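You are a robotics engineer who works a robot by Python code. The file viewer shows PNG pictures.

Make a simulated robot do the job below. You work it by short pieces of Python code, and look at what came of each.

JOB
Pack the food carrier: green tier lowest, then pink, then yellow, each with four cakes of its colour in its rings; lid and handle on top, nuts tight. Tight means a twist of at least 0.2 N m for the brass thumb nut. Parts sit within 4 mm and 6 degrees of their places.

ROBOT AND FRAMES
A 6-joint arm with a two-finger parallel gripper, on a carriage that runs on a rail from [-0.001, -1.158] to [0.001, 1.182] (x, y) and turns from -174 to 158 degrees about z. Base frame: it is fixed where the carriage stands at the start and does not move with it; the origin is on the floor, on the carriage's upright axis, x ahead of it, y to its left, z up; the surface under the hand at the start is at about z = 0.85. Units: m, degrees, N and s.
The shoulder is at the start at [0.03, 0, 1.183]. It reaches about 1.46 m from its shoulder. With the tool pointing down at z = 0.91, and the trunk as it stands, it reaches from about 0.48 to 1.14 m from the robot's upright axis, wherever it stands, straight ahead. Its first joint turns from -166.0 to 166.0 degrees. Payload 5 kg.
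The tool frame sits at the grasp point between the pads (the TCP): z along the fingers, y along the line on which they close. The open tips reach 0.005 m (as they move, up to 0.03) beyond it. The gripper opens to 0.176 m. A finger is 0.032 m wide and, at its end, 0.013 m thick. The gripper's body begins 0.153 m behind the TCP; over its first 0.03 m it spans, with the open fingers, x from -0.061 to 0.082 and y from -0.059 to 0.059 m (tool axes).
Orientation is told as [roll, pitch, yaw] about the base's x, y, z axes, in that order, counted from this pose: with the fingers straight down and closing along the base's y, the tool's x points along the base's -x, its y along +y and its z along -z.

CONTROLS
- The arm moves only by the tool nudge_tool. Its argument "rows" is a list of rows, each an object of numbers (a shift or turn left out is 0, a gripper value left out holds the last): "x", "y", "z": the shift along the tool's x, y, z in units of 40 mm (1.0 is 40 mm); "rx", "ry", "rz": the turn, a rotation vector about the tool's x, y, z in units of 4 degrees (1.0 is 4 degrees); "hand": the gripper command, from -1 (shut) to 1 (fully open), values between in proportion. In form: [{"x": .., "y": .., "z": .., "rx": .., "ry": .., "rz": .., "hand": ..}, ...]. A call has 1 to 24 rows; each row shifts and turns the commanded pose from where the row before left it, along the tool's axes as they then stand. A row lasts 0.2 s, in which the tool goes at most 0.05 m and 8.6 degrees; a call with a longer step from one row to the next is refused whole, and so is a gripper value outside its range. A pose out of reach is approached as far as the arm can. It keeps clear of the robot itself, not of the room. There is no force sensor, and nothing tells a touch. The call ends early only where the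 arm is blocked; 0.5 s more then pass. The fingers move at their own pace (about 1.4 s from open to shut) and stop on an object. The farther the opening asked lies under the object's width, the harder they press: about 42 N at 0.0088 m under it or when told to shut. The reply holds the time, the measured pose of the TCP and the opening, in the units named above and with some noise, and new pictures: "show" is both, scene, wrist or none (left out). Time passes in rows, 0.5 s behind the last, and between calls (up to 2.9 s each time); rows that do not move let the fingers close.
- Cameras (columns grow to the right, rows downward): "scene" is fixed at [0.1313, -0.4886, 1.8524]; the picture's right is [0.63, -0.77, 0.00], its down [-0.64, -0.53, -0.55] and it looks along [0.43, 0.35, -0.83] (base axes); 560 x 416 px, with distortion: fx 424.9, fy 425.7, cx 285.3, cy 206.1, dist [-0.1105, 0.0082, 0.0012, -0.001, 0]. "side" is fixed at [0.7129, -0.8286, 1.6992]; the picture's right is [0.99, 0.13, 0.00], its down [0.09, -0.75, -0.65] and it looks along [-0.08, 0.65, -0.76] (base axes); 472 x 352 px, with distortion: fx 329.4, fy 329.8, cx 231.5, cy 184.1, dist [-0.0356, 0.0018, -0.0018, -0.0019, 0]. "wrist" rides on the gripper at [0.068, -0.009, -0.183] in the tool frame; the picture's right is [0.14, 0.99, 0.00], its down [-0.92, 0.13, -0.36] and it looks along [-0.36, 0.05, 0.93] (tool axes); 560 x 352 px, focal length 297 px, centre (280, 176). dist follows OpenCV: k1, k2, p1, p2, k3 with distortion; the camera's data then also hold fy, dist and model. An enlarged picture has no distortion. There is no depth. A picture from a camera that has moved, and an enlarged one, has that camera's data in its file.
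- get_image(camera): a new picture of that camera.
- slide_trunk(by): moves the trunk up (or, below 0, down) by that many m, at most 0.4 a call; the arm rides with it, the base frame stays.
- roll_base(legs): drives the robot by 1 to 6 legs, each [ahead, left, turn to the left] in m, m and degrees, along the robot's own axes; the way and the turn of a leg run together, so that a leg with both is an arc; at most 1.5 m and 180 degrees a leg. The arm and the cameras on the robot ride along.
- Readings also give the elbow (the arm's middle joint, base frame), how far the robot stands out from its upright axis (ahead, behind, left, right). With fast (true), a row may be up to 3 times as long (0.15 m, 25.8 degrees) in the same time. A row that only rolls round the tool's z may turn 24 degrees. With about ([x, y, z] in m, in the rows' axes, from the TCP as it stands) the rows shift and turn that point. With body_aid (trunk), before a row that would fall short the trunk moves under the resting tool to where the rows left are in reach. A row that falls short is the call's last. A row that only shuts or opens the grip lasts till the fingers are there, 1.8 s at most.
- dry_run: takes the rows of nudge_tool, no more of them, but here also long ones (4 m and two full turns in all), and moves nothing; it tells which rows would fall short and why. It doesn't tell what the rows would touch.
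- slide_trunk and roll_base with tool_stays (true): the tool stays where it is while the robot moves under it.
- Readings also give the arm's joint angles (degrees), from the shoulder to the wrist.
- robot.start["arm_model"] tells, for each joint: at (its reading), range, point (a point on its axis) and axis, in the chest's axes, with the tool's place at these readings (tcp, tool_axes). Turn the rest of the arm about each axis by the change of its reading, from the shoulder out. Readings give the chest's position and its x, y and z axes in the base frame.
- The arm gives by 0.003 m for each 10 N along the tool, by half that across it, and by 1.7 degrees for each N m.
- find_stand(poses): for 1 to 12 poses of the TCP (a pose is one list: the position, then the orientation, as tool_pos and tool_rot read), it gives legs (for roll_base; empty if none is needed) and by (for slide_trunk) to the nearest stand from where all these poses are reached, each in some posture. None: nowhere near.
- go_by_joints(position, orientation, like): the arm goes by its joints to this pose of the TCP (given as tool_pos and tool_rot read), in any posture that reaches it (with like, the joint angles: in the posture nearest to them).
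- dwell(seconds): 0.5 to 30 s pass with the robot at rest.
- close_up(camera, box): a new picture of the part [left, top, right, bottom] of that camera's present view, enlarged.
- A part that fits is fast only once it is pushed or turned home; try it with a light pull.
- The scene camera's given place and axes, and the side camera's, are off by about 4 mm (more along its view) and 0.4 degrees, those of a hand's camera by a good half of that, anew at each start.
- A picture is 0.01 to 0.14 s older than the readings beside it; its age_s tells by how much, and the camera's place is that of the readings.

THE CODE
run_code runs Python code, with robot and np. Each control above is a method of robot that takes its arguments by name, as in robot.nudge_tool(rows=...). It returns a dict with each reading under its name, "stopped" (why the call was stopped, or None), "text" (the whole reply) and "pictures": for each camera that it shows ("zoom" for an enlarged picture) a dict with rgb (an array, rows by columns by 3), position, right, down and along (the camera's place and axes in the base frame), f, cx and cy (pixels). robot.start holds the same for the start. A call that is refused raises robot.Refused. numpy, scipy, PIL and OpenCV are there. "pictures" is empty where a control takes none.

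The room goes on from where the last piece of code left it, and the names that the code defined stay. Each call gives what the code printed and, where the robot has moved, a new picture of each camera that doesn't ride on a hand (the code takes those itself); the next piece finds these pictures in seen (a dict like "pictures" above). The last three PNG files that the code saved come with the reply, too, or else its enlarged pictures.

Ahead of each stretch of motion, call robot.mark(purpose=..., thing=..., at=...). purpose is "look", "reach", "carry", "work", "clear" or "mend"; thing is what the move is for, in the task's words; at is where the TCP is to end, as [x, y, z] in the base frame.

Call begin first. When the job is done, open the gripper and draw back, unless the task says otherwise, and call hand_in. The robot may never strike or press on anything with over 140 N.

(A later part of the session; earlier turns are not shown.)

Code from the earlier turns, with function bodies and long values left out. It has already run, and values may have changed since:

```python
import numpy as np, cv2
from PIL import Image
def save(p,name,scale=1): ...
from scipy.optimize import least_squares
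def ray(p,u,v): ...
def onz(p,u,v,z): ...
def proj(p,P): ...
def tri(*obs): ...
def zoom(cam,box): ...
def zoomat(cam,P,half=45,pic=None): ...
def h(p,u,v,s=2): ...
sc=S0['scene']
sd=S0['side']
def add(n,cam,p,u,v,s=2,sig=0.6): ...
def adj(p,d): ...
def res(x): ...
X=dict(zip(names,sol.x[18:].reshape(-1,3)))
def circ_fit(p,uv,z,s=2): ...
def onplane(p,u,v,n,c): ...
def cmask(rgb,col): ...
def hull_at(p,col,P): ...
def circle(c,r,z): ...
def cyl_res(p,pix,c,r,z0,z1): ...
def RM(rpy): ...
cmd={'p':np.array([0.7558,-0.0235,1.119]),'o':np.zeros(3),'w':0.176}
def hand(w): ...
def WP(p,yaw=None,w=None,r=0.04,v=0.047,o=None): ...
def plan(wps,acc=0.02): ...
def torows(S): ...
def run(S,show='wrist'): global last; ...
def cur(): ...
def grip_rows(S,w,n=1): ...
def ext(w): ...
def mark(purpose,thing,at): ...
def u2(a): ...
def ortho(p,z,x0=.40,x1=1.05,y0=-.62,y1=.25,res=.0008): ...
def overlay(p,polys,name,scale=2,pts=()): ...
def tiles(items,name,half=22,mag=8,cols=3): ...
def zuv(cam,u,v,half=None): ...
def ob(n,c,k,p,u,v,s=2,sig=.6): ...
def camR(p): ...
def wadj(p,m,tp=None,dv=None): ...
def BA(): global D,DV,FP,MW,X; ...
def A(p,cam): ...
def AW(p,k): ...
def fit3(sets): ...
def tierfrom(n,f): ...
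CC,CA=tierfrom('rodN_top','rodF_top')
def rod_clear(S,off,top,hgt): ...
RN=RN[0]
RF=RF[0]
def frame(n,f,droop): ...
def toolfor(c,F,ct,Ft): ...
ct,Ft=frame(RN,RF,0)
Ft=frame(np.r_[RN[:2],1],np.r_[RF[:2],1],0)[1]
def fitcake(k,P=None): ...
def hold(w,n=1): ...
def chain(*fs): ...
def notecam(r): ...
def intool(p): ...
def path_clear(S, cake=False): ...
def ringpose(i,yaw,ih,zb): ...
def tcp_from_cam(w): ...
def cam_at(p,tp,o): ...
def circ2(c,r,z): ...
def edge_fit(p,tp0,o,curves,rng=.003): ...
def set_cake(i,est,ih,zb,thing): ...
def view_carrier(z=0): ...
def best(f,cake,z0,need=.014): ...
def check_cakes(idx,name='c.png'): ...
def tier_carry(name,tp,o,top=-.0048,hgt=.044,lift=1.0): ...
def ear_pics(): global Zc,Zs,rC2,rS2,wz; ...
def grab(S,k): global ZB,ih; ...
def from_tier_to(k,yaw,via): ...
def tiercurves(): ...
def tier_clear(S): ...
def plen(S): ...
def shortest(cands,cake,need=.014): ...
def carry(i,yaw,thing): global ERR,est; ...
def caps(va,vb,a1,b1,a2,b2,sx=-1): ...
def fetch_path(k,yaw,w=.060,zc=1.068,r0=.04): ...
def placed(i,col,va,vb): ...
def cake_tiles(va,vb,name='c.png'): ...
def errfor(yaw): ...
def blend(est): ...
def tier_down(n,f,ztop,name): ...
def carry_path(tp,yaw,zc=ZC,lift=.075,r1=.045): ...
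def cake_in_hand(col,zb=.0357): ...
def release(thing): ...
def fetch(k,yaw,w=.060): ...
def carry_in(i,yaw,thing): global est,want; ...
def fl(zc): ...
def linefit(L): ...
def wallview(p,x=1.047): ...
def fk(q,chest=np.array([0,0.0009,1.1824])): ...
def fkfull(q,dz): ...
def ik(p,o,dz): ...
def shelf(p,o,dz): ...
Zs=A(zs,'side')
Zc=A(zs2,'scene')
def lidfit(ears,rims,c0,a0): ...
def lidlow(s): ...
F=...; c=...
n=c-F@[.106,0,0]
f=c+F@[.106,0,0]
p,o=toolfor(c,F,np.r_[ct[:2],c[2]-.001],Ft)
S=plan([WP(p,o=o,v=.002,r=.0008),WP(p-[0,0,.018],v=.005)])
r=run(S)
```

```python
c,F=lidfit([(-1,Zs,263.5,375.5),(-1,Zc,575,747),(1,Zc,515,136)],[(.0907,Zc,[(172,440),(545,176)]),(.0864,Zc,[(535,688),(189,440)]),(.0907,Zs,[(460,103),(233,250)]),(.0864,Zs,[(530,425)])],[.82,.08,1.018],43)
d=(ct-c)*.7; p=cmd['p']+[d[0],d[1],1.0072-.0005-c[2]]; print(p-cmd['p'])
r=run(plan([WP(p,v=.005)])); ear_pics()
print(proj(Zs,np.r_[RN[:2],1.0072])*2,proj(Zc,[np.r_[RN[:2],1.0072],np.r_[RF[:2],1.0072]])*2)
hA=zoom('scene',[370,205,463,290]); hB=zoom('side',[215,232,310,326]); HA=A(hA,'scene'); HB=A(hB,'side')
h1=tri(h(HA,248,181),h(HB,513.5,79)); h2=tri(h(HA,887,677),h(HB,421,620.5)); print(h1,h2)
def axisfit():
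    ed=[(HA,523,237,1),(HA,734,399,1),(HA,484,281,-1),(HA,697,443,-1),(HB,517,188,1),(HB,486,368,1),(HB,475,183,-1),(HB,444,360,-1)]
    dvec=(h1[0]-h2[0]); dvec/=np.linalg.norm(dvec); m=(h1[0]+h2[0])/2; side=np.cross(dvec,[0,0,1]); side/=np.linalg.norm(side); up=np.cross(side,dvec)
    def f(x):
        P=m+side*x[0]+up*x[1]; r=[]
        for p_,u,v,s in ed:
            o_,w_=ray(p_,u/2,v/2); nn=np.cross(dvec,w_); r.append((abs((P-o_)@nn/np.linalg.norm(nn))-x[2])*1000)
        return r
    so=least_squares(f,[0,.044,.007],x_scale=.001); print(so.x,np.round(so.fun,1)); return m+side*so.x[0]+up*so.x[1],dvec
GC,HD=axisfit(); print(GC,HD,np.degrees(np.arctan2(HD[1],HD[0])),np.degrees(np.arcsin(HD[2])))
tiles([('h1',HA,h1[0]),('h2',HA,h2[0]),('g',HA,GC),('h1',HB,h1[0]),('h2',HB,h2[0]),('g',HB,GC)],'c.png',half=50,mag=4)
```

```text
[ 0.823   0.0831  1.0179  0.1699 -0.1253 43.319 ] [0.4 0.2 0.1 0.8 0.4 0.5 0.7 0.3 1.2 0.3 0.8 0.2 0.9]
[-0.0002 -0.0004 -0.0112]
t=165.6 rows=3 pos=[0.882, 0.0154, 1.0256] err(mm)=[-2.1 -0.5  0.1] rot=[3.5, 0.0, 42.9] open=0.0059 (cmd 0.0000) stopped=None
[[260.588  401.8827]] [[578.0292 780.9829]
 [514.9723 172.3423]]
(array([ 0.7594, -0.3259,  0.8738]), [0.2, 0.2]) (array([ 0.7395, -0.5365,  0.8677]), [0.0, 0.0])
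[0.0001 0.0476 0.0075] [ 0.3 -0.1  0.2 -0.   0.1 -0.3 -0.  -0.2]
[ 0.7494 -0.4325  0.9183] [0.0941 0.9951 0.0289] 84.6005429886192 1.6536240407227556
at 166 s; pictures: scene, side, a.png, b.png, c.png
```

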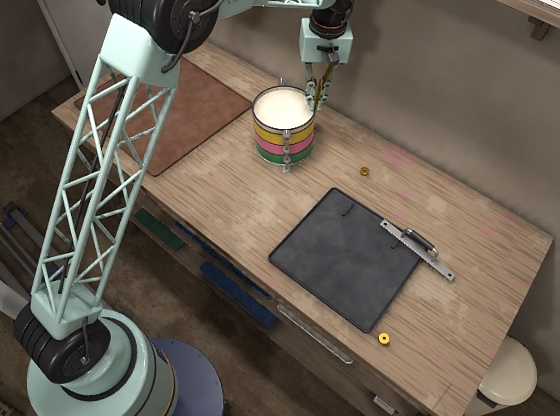

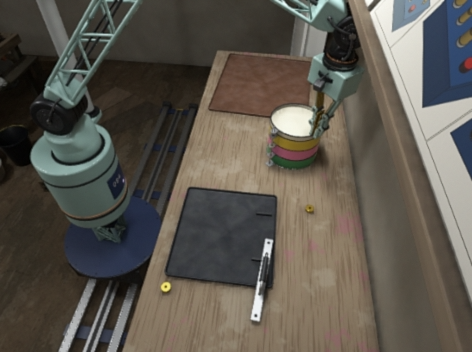

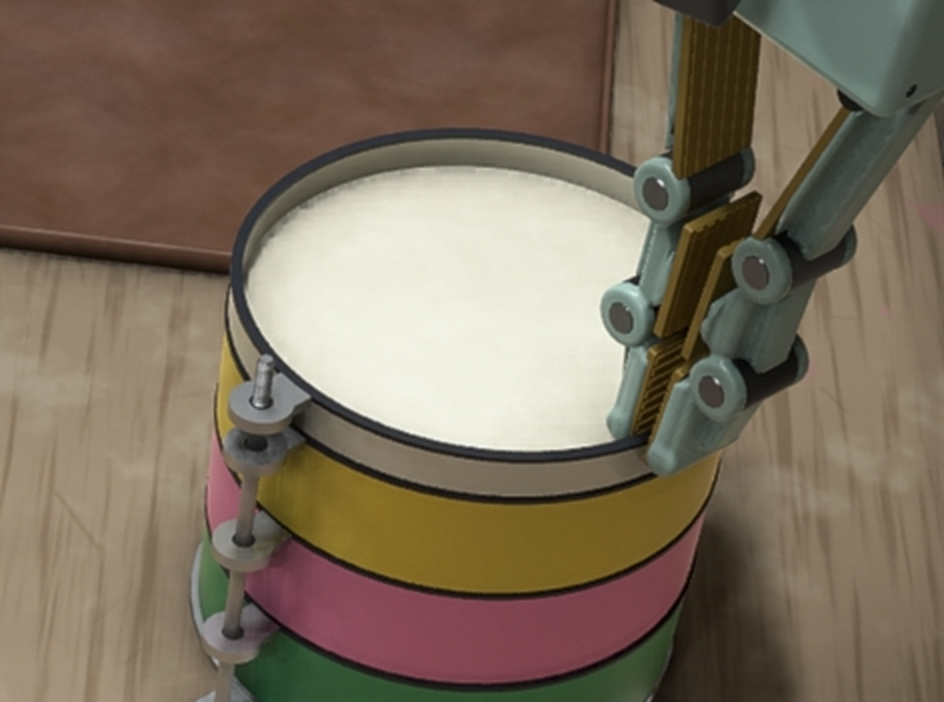

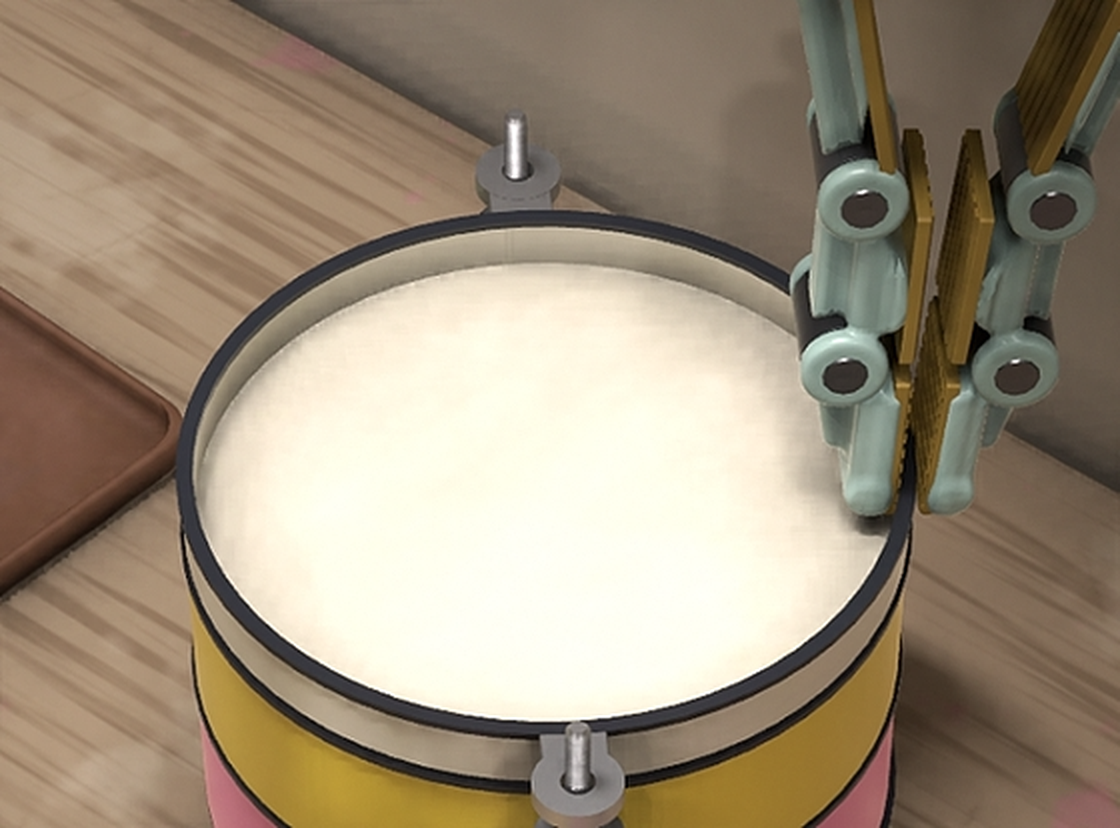

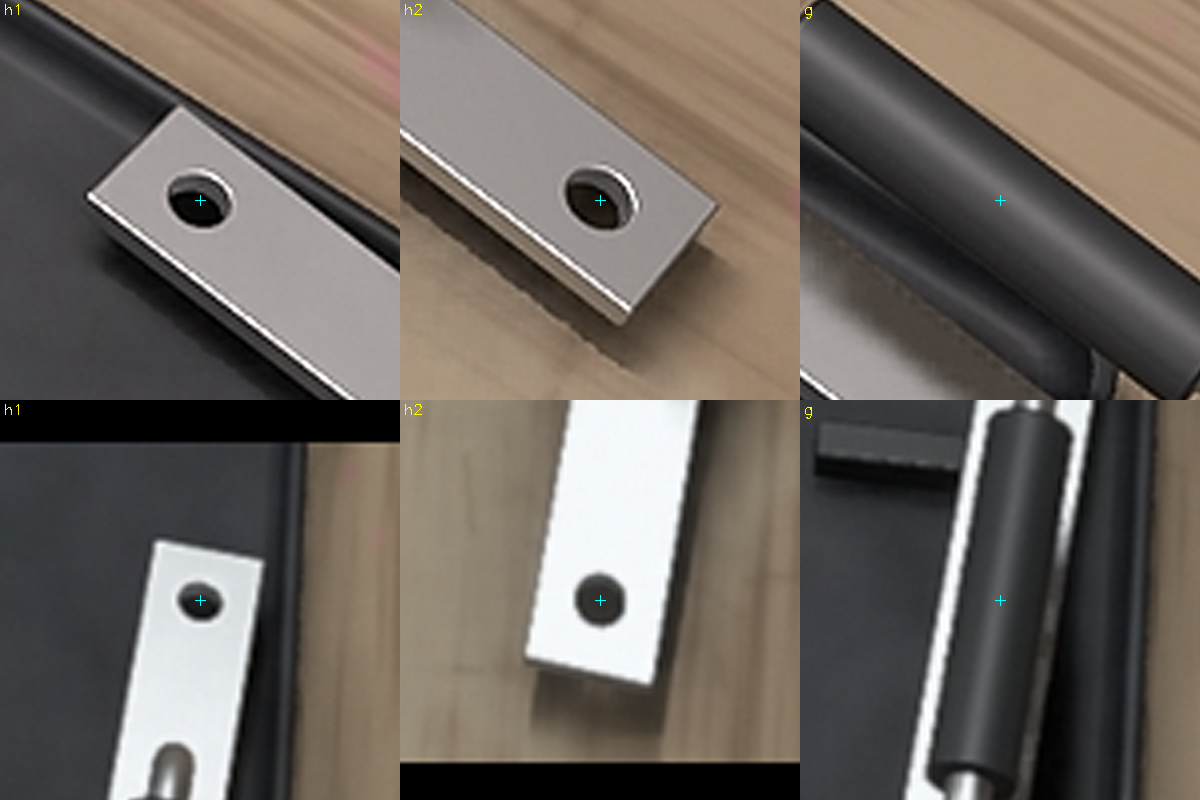

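```python
DZ=-.146
def shelfmin(S): 
    v=np.array([shelf(s[:3],s[3:6],DZ) for s in S]); return v.min(0)
mark('clear','lid',cmd['p']); run(hold(.02),show='none')
g0=cmd['p'].copy(); gp=GC+[0,0,.004]; oh=[0,-1.65,84.6]; v=.049
S=plan([WP([g0[0]+.002,g0[1]-.002,1.058],o=[2.5,0,43],r=.012,v=.03),WP([.845,-.13,1.05],o=[0,-.6,57],w=.032,r=.06,v=v),WP(gp+[0,0,.085],o=oh,w=.04,r=.04,v=v),WP(gp+[0,0,.025],v=.028,r=.005),WP(gp,v=.009)],acc=.018)
print(S[:,:3],shelfmin(S),path_clear(S)); print(robot.dry_run(rows=torows(S))['text']); assert shelfmin(S)[0]>.06
mark('reach','handle',gp)
r=run(grip_rows(S,0,2)); notecam(r); save(r['pictures']['wrist'],'c.png',2)
zs=zoom('side',[215,232,310,326]); zs2=zoom('scene',[370,205,463,290]); save(zs,'a.png',2); save(zs2,'b.png',2)
```

```text
t=166.4 rows=1 pos=[0.8834, 0.016, 1.0231] err(mm)=[-0.7  0.1 -2.4] rot=[3.5, 0.0, 42.9] open=0.0199 (cmd 0.0200) stopped=None
[[ 0.8841  0.0159  1.0255]
 [ 0.8849  0.0151  1.0384]
 [ 0.8818 -0.0012  1.0572]
 [ 0.869  -0.0459  1.0547]
 [ 0.8556 -0.0928  1.0519]
 [ 0.8417 -0.1394  1.0478]
 [ 0.8274 -0.1858  1.0421]
 [ 0.8128 -0.2319  1.0356]
 [ 0.7982 -0.2781  1.0291]
 [ 0.7836 -0.3242  1.0226]
 [ 0.769  -0.3704  1.0161]
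 [ 0.7551 -0.4145  1.007 ]
 [ 0.7494 -0.4325  0.9796]
 [ 0.7494 -0.4325  0.9529]
 [ 0.7494 -0.4325  0.9396]
 [ 0.7494 -0.4325  0.9306]
 [ 0.7494 -0.4325  0.9223]] [0.076 0.111] 0.084327881760064
every row is in reach
t=171.1 rows=18 pos=[0.7481, -0.4322, 0.9194] err(mm)=[-1.3  0.3 -2.9] rot=[0.3, -2.0, 84.7] open=0.015 (cmd 0.0000) stopped=None
at 171 s; pictures: scene, side, c.png, a.png, b.png
```

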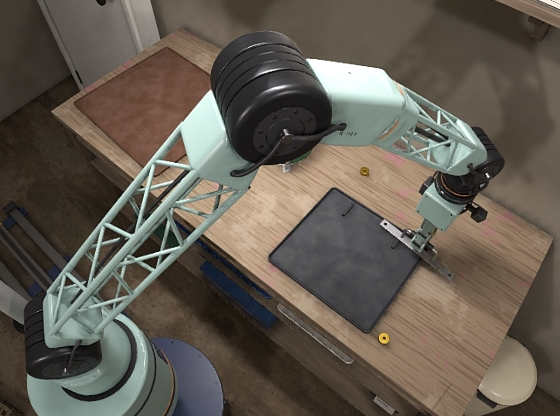

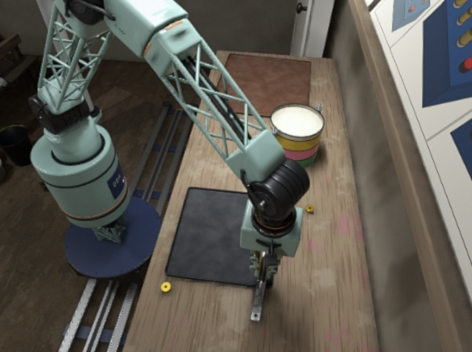

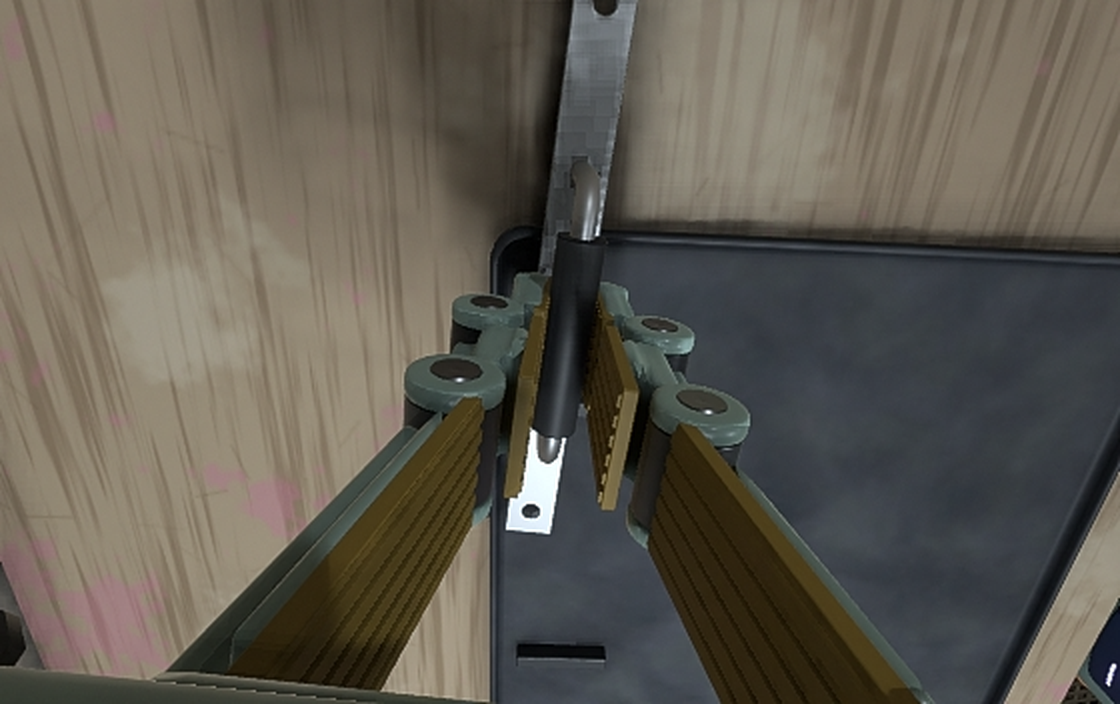

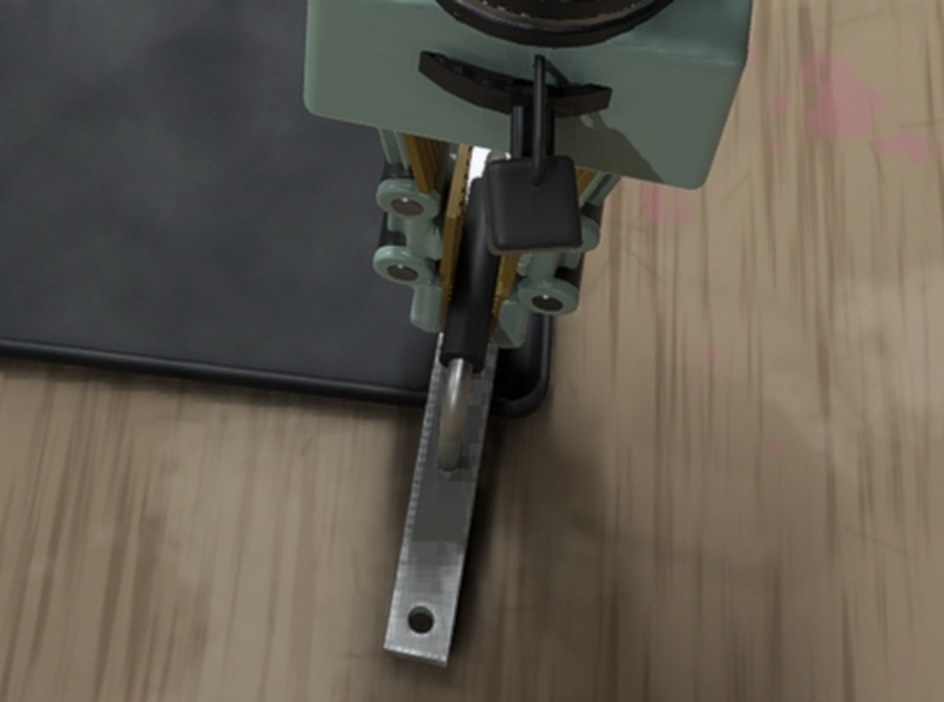

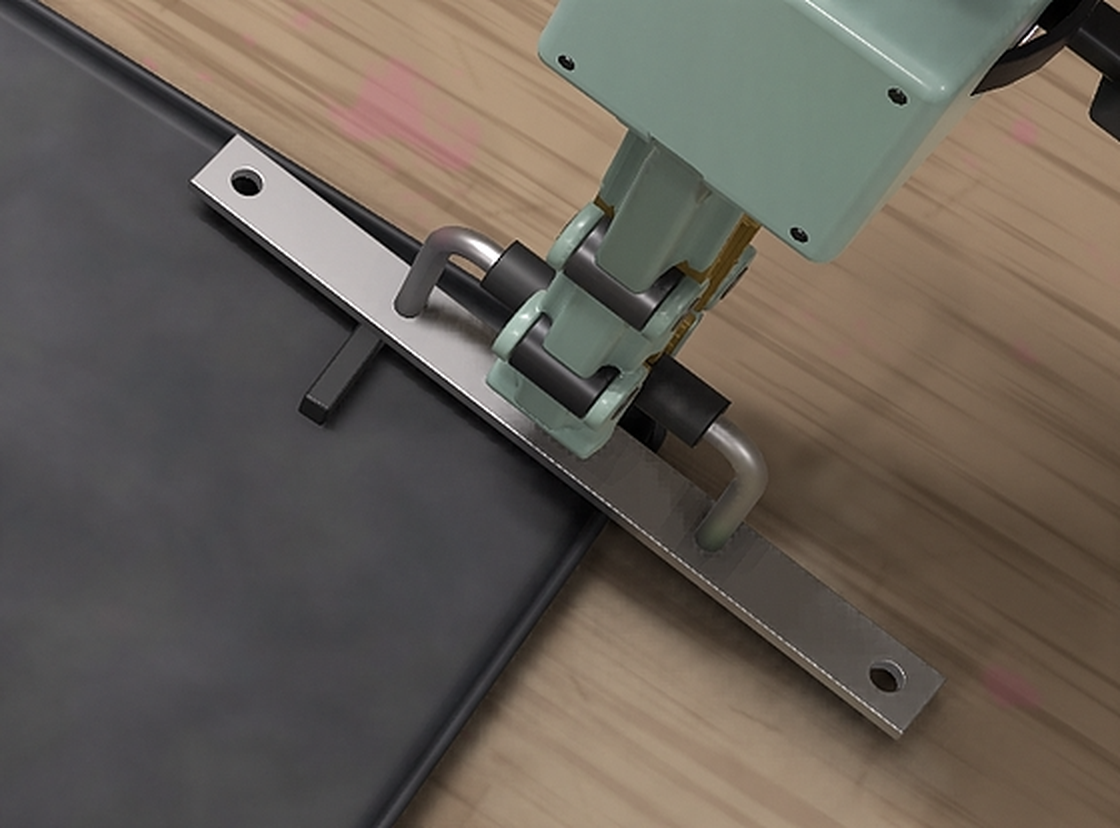

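```python
wa=intool(zuv('wrist',303,20,45)); wb=intool(zuv('wrist',266,255,45)); save(wa,'a.png',2); save(wb,'b.png',2)
Wt=intool(r['pictures']['wrist']); ha=onz(Wt,606/2,3/2,.049); hb=onz(Wt,531/2,511/2,.049); print(ha,hb,np.linalg.norm(ha-hb))
hc=(ha+hb)/2-[0,.0012,0]; dy=np.degrees(np.arctan2(*(ha-hb)[1::-1])); print(hc,dy)
e=(np.array(r['tool_pos'])+tcp_from_cam(r['pictures']['wrist']))/2; print(e-cmd['p'],RM(cmd['o']).T@((h1[0]+h2[0])/2-e))
oh=np.array([0,.2,CA+dy]); tp=np.r_[ct[:2],1.0355]-RM(oh)@hc+[.0005,.0003,.001]; print(tp)
g0=cmd['p'].copy(); zc=1.094; v=.047
S=plan([WP(g0+[0,0,.07],r=.04,v=v),WP([.775,-.22,zc],o=cmd['o']+(oh-cmd['o'])*.5,r=.06,v=v),WP([tp[0],tp[1],zc],o=oh,r=.005,v=.035),WP(tp,v=.005)],acc=.012)
print(S,shelfmin(S)); print(robot.dry_run(rows=torows(S))['text'])
```

```text
[0.1069 0.0003 0.049 ] [-0.1028 -0.0003  0.049 ] 0.20967066345749794
[ 0.0021 -0.0012  0.049 ] 0.154320106914259
[-0.0008  0.0008 -0.0025] [ 0.0008 -0.0008  0.0491]
[0.824  0.0852 1.0855]
[[ 0.7494 -0.4325  0.9223  0.     -1.65   84.6     0.    ]
 [ 0.7494 -0.4325  0.932   0.     -1.65   84.6     0.    ]
 [ 0.7494 -0.4325  0.9532  0.     -1.65   84.599   0.    ]
 [ 0.7503 -0.4248  0.9846  0.     -1.6163 83.8546  0.    ]
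 [ 0.7543 -0.392   1.0117  0.     -1.4736 80.7005  0.    ]
 [ 0.7593 -0.3507  1.0315  0.     -1.2939 76.7294  0.    ]
 [ 0.7642 -0.3094  1.0512  0.     -1.1142 72.7583  0.    ]
 [ 0.7692 -0.2682  1.0709  0.     -0.9348 68.7928  0.    ]
 [ 0.7745 -0.2278  1.0853  0.     -0.7727 65.2087  0.    ]
 [ 0.78   -0.1898  1.0924  0.     -0.6377 62.2265  0.    ]
 [ 0.7855 -0.1548  1.094   0.     -0.5274 59.7867  0.    ]
 [ 0.7909 -0.1209  1.094   0.     -0.4248 57.5193  0.    ]
 [ 0.7963 -0.0871  1.094   0.     -0.3222 55.2518  0.    ]
 [ 0.8018 -0.0532  1.094   0.     -0.2196 52.9844  0.    ]
 [ 0.8072 -0.0194  1.094   0.     -0.117  50.7169  0.    ]
 [ 0.8126  0.0144  1.094   0.     -0.0144 48.4495  0.    ]
 [ 0.818   0.0478  1.094   0.      0.0868 46.213   0.    ]
 [ 0.822   0.0728  1.094   0.      0.1625 44.5388  0.    ]
 [ 0.8239  0.085   1.0908  0.      0.1994 43.7232  0.    ]
 [ 0.824   0.0852  1.0855  0.      0.2    43.7104  0.    ]] [0.069 0.074]
every row is in reach
at 171 s; pictures: scene, side, a.png, b.png
```

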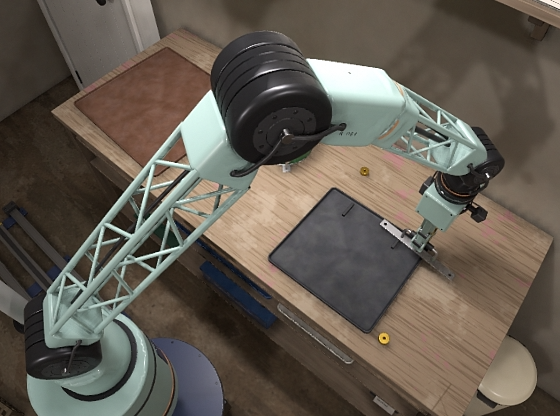

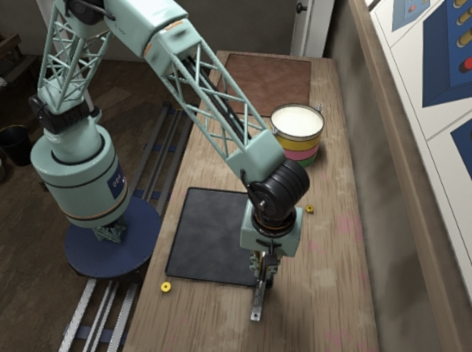

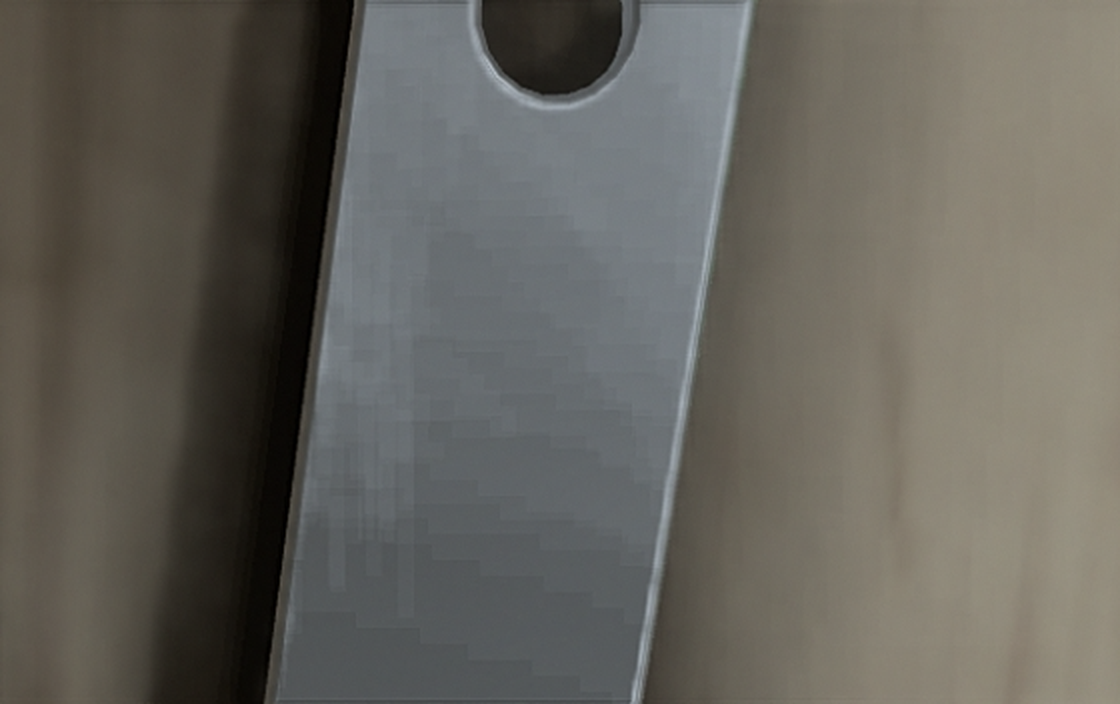

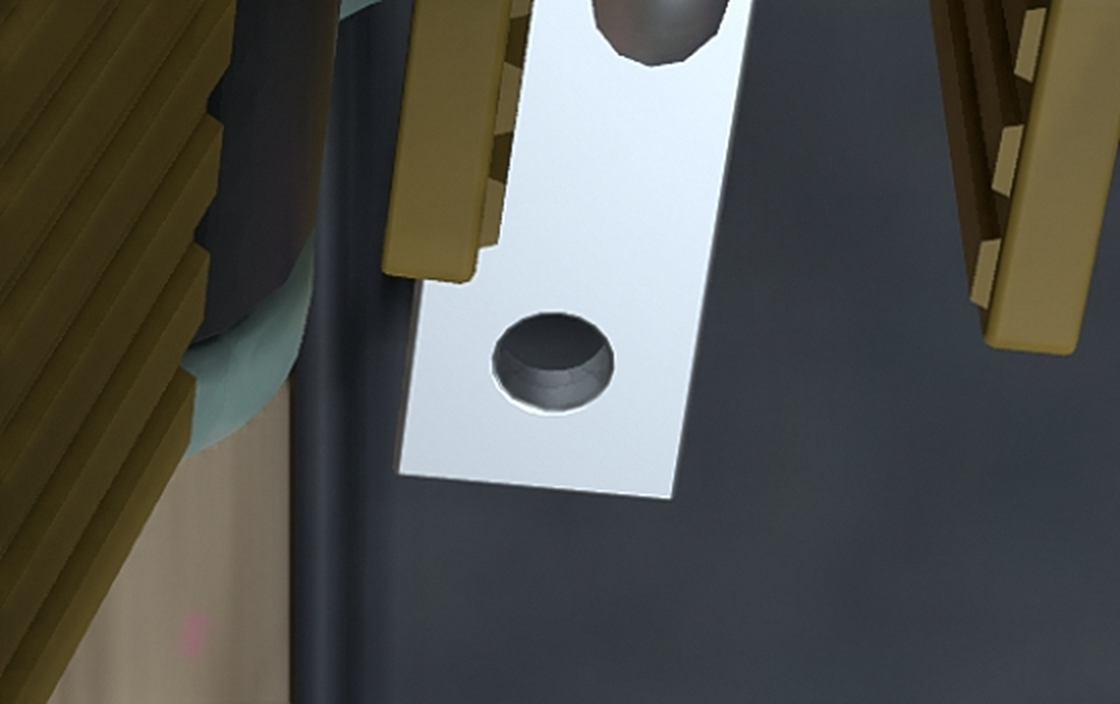

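```python
hc=np.array([.0011,-.001,.0495]); tp=np.r_[ct[:2],1.036]-RM(oh)@hc+[.0005,0,.001]
S=plan([WP(g0+[0,0,.07],r=.04,v=v),WP([.775,-.22,zc],o=cmd['o']+(oh-cmd['o'])*.5,r=.06,v=v),WP([tp[0],tp[1],zc],o=oh,r=.004,v=.035),WP(tp,v=.004)],acc=.008)
mark('carry','handle',[tp[0],tp[1],1.061]); r=run(S); notecam(r)
def handle_pics():
    global Zs,Zc,wa,wb
    rS2=zoom('side',[255,90,335,162]); rC2=zoom('scene',[240,68,330,138]); save(rS2,'a.png',2); save(rC2,'b.png',2); Zs=A(rS2,'side');Zc=A(rC2,'scene')
    wa=zuv('wrist',303,20,45); wb=zuv('wrist',266,255,45)
    Image.fromarray(np.vstack([np.array(wa['rgb']),np.array(wb['rgb'])]).astype(np.uint8)).save('c.png')
handle_pics()
```

```text
t=175.6 rows=21 pos=[0.8245, 0.0841, 1.0863] err(mm)=[ 1.1  0.  -0.2] rot=[0.2, -0.1, 43.8] open=0.015 (cmd 0.0000) stopped=None
at 176 s; pictures: scene, side, a.png, b.png, c.png
```

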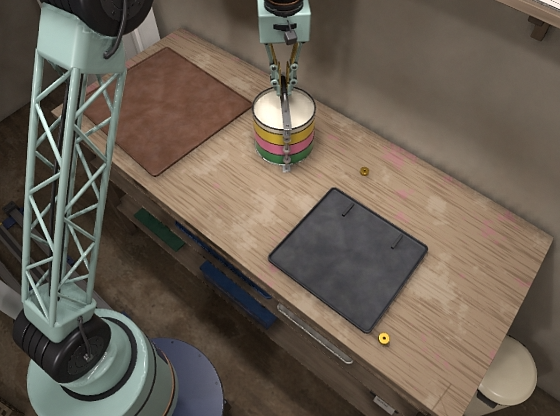

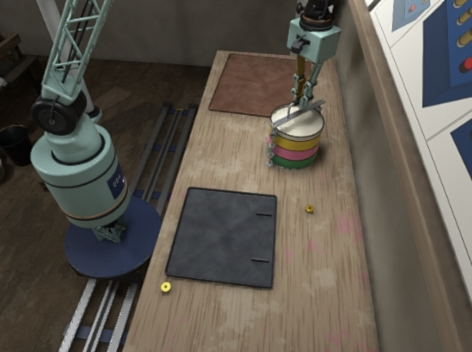

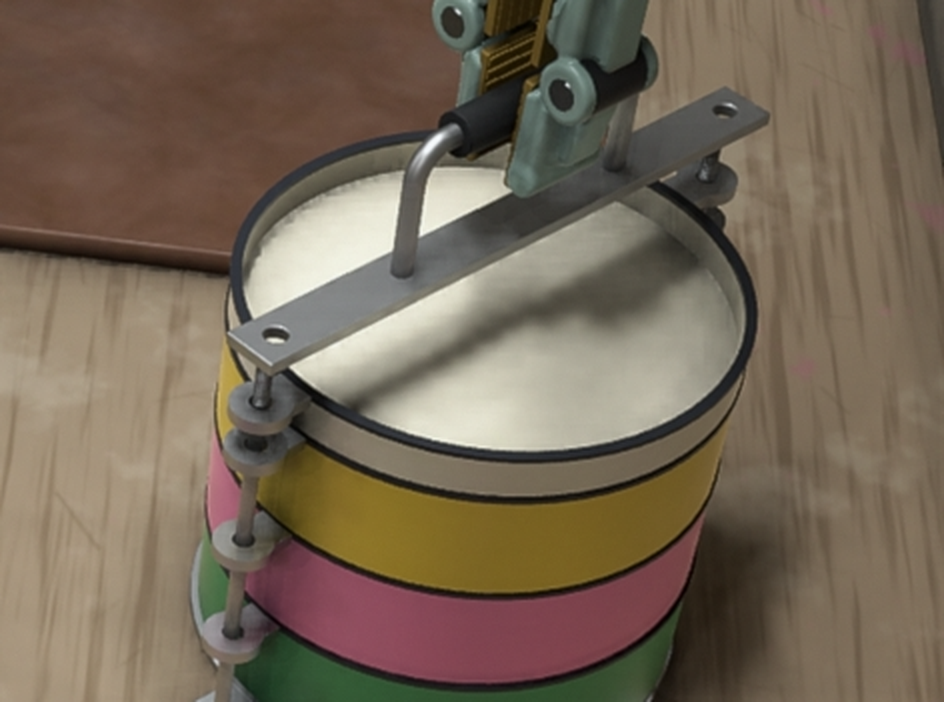

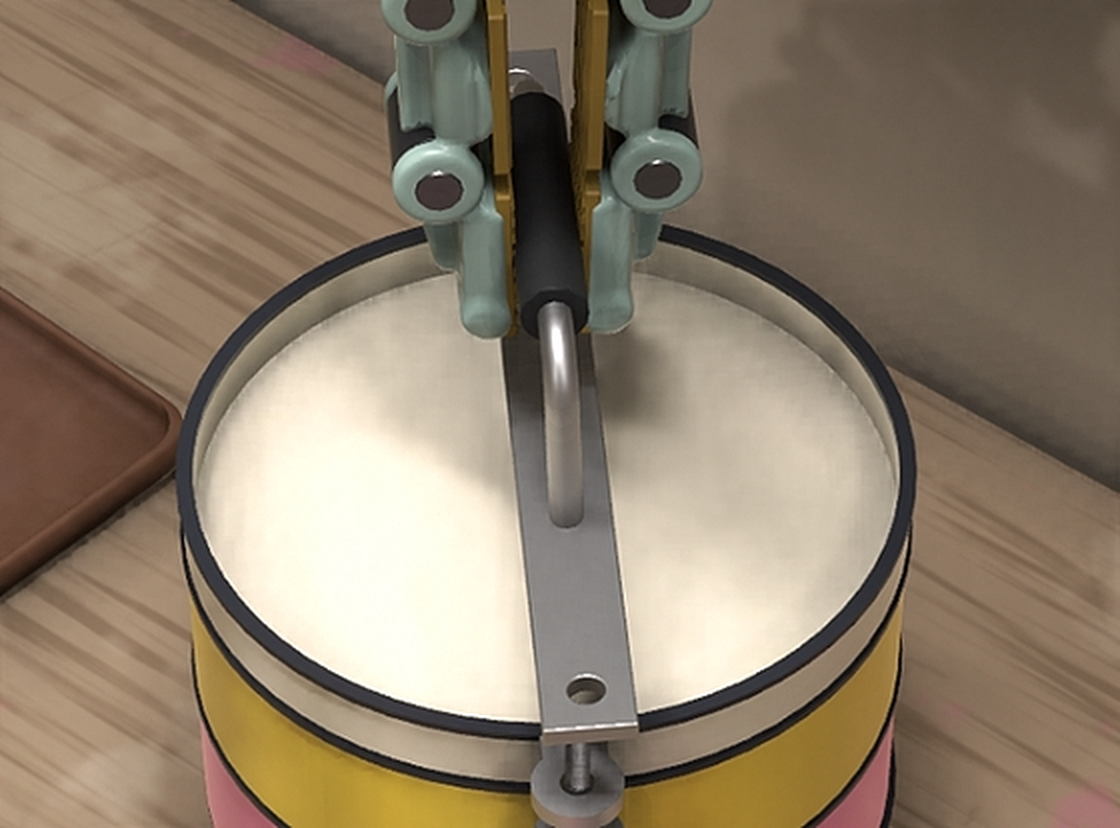

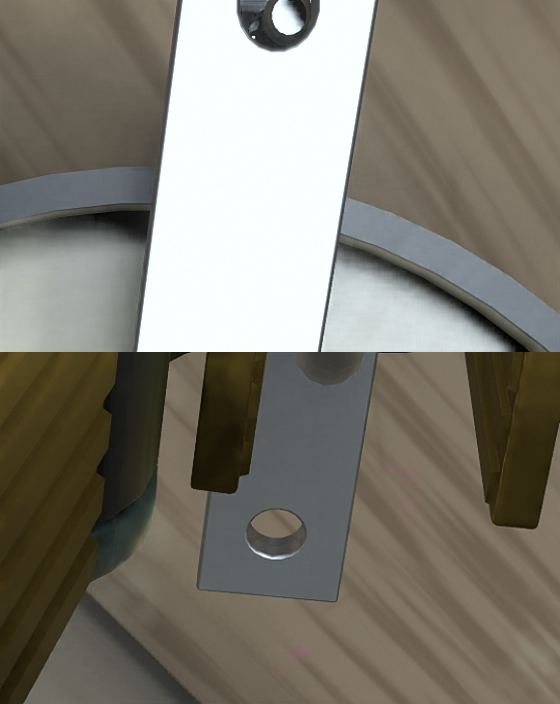

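```python
n,e=tri(h(Zs,277,334),h(Zc,587,689)); print(n,e,(n-RN)*1000)
f,e2=tri(h(Zs,726,109),h(Zc,518,78)); print(f,e2,(f-RF)*1000,np.linalg.norm(f-n))
c1=tri(h(Zs,768,113),h(Zc,555,49)); c2=tri(h(Zs,271,367),h(Zc,637,729)); c3=tri(h(Zs,228,335),h(Zc,543,732)); print(c1,c2,c3)
tiles([('n',Zs,n,circle(n,.0048,n[2])),('f',Zs,f,circle(f,.0048,f[2])),('n',Zc,n,circle(n,.0048,n[2])),('f',Zc,f,circle(f,.0048,f[2]))],'a.png',half=24,mag=7,cols=4)
```

```text
[0.7482 0.009  1.0362] [0.3, 0.3] [ 2.3336 -0.4775 11.0525]
[0.901  0.1556 1.0357] [0.2, 0.2] [ 1.5238  0.097  10.7941] 0.21179407536486972
(array([0.9157, 0.1556, 1.0354]), [0.2, 0.2]) (array([ 0.7469, -0.0067,  1.0349]), [0.5, 0.5]) (array([0.7325, 0.0091, 1.0344]), [0.0, 0.0])
at 176 s; pictures: a.png
```

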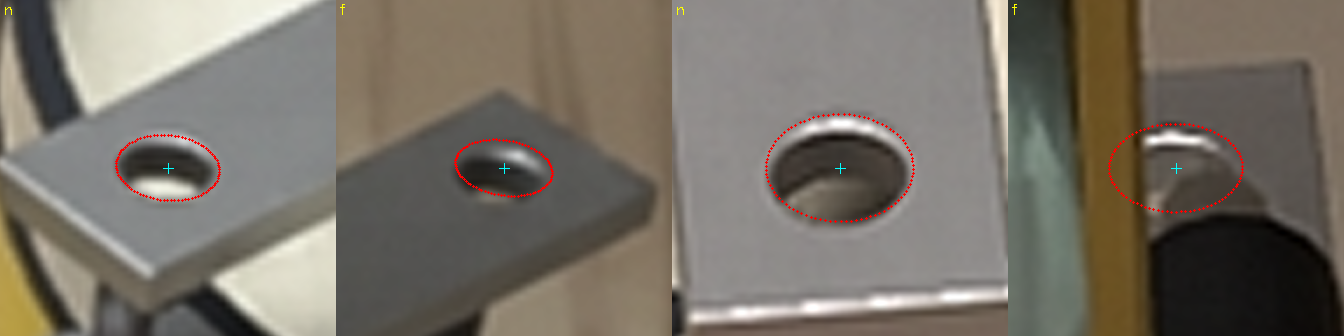

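```python
c,F=frame(n-[.0001,0,0],f-[.0003,0,0],-1.3); p,o=toolfor(c,F,np.r_[ct[:2]+[.0002,0],c[2]-.001],Ft); print(p,o,cmd)
r=run(plan([WP(p,o=o,v=.002,r=.0008),WP(p-[0,0,.016],v=.005)])); handle_pics()
```

```text
[0.8226 0.0834 1.0855] [ 1.3004  0.0609 43.4106] {'p': array([0.8234, 0.0841, 1.0865]), 'o': array([ 0.    ,  0.2   , 43.7104]), 'w': np.float64(0.0)}
t=177.5 rows=7 pos=[0.8228, 0.084, 1.0699] err(mm)=[0.2 0.6 0.4] rot=[1.4, -0.1, 43.5] open=0.015 (cmd 0.0000) stopped=None
at 177 s; pictures: scene, side, a.png, b.png, c.png
```

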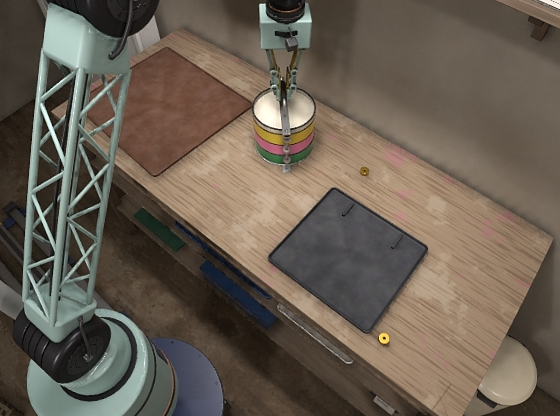

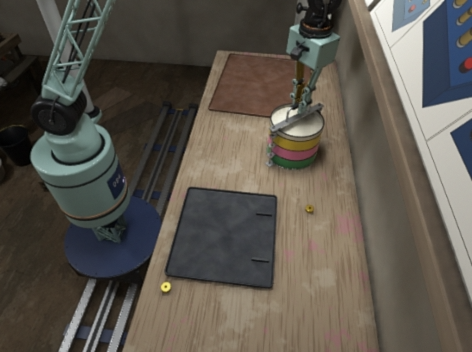

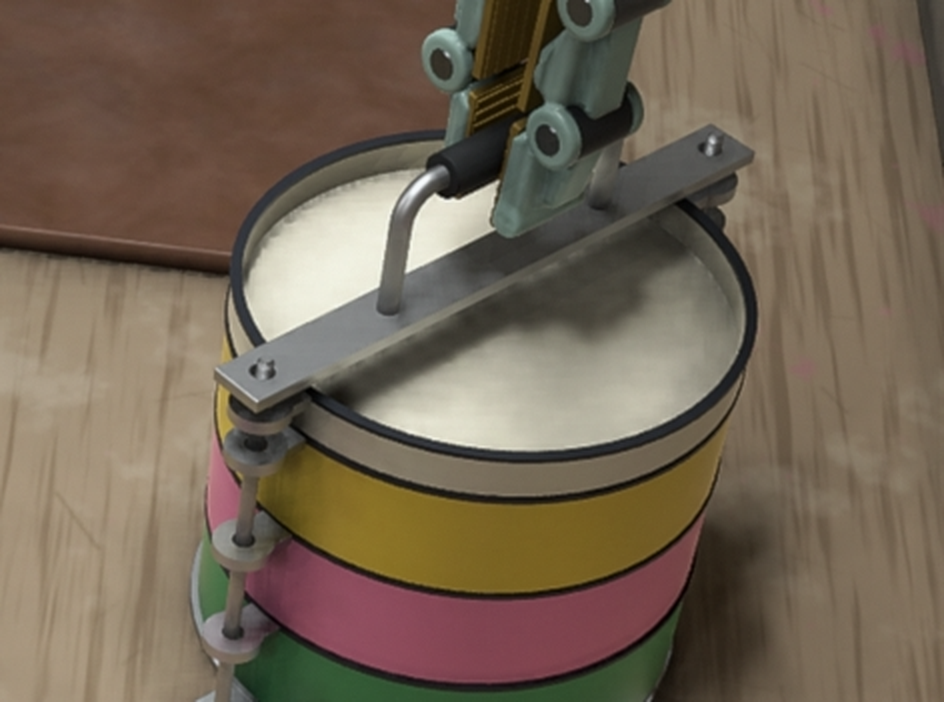

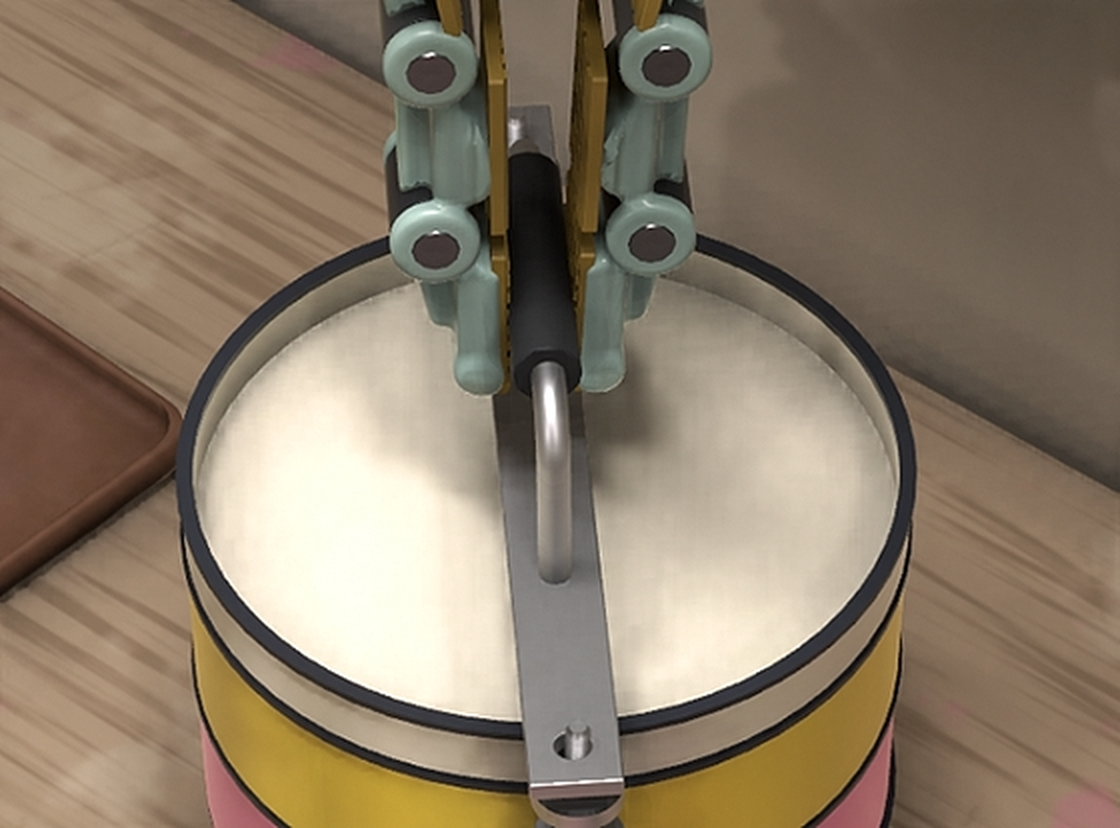

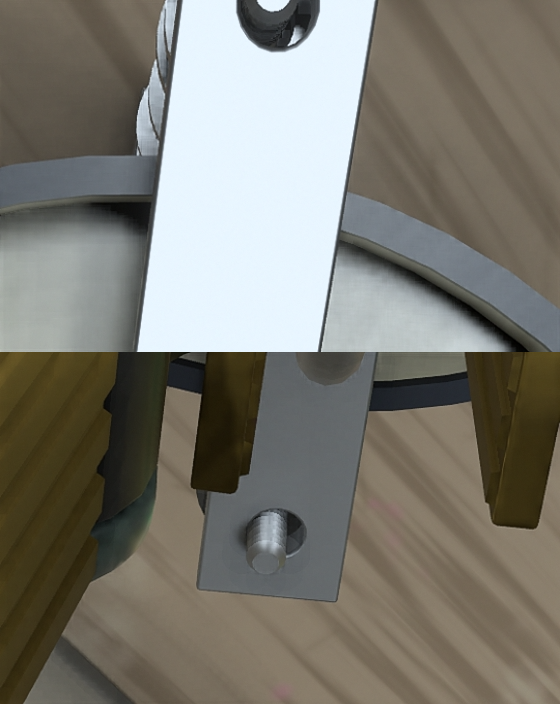

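```python
n,e=tri(h(Zs,262,370),h(Zc,573,745)); print(n,e,(n-RN)*1000)
p=cmd['p']+[.0004,-.0006,1.0122-.0003-n[2]]; print(p-cmd['p'])
r=run(plan([WP(p,v=.004)])); handle_pics()
na=zoomat('scene',X['nut2'],24,sc); nb=zoomat('side',X['nut2'],20,sd)
Image.fromarray(np.vstack([np.array(na['rgb'])[:,44:516],np.array(nb['rgb'])]).astype(np.uint8)).save('c.png')
print(proj(A(na,'scene'),X['nut2'])-[44,0],proj(A(nb,'side'),X['nut2'])+[0,na['rgb'].shape[0]])
```

```text
[0.7449 0.0103 1.0197] [0.3, 0.3] [-0.9652  0.8807 -5.4573]
[ 0.0004 -0.0006 -0.0078]
t=178.2 rows=2 pos=[0.8229, 0.0832, 1.0624] err(mm)=[-0.1  0.4  0.7] rot=[1.4, -0.4, 43.5] open=0.015 (cmd 0.0000) stopped=None
[[225.5036 194.4324]] [[233.7139 602.6557]]
at 178 s; pictures: scene, side, a.png, b.png, c.png
```

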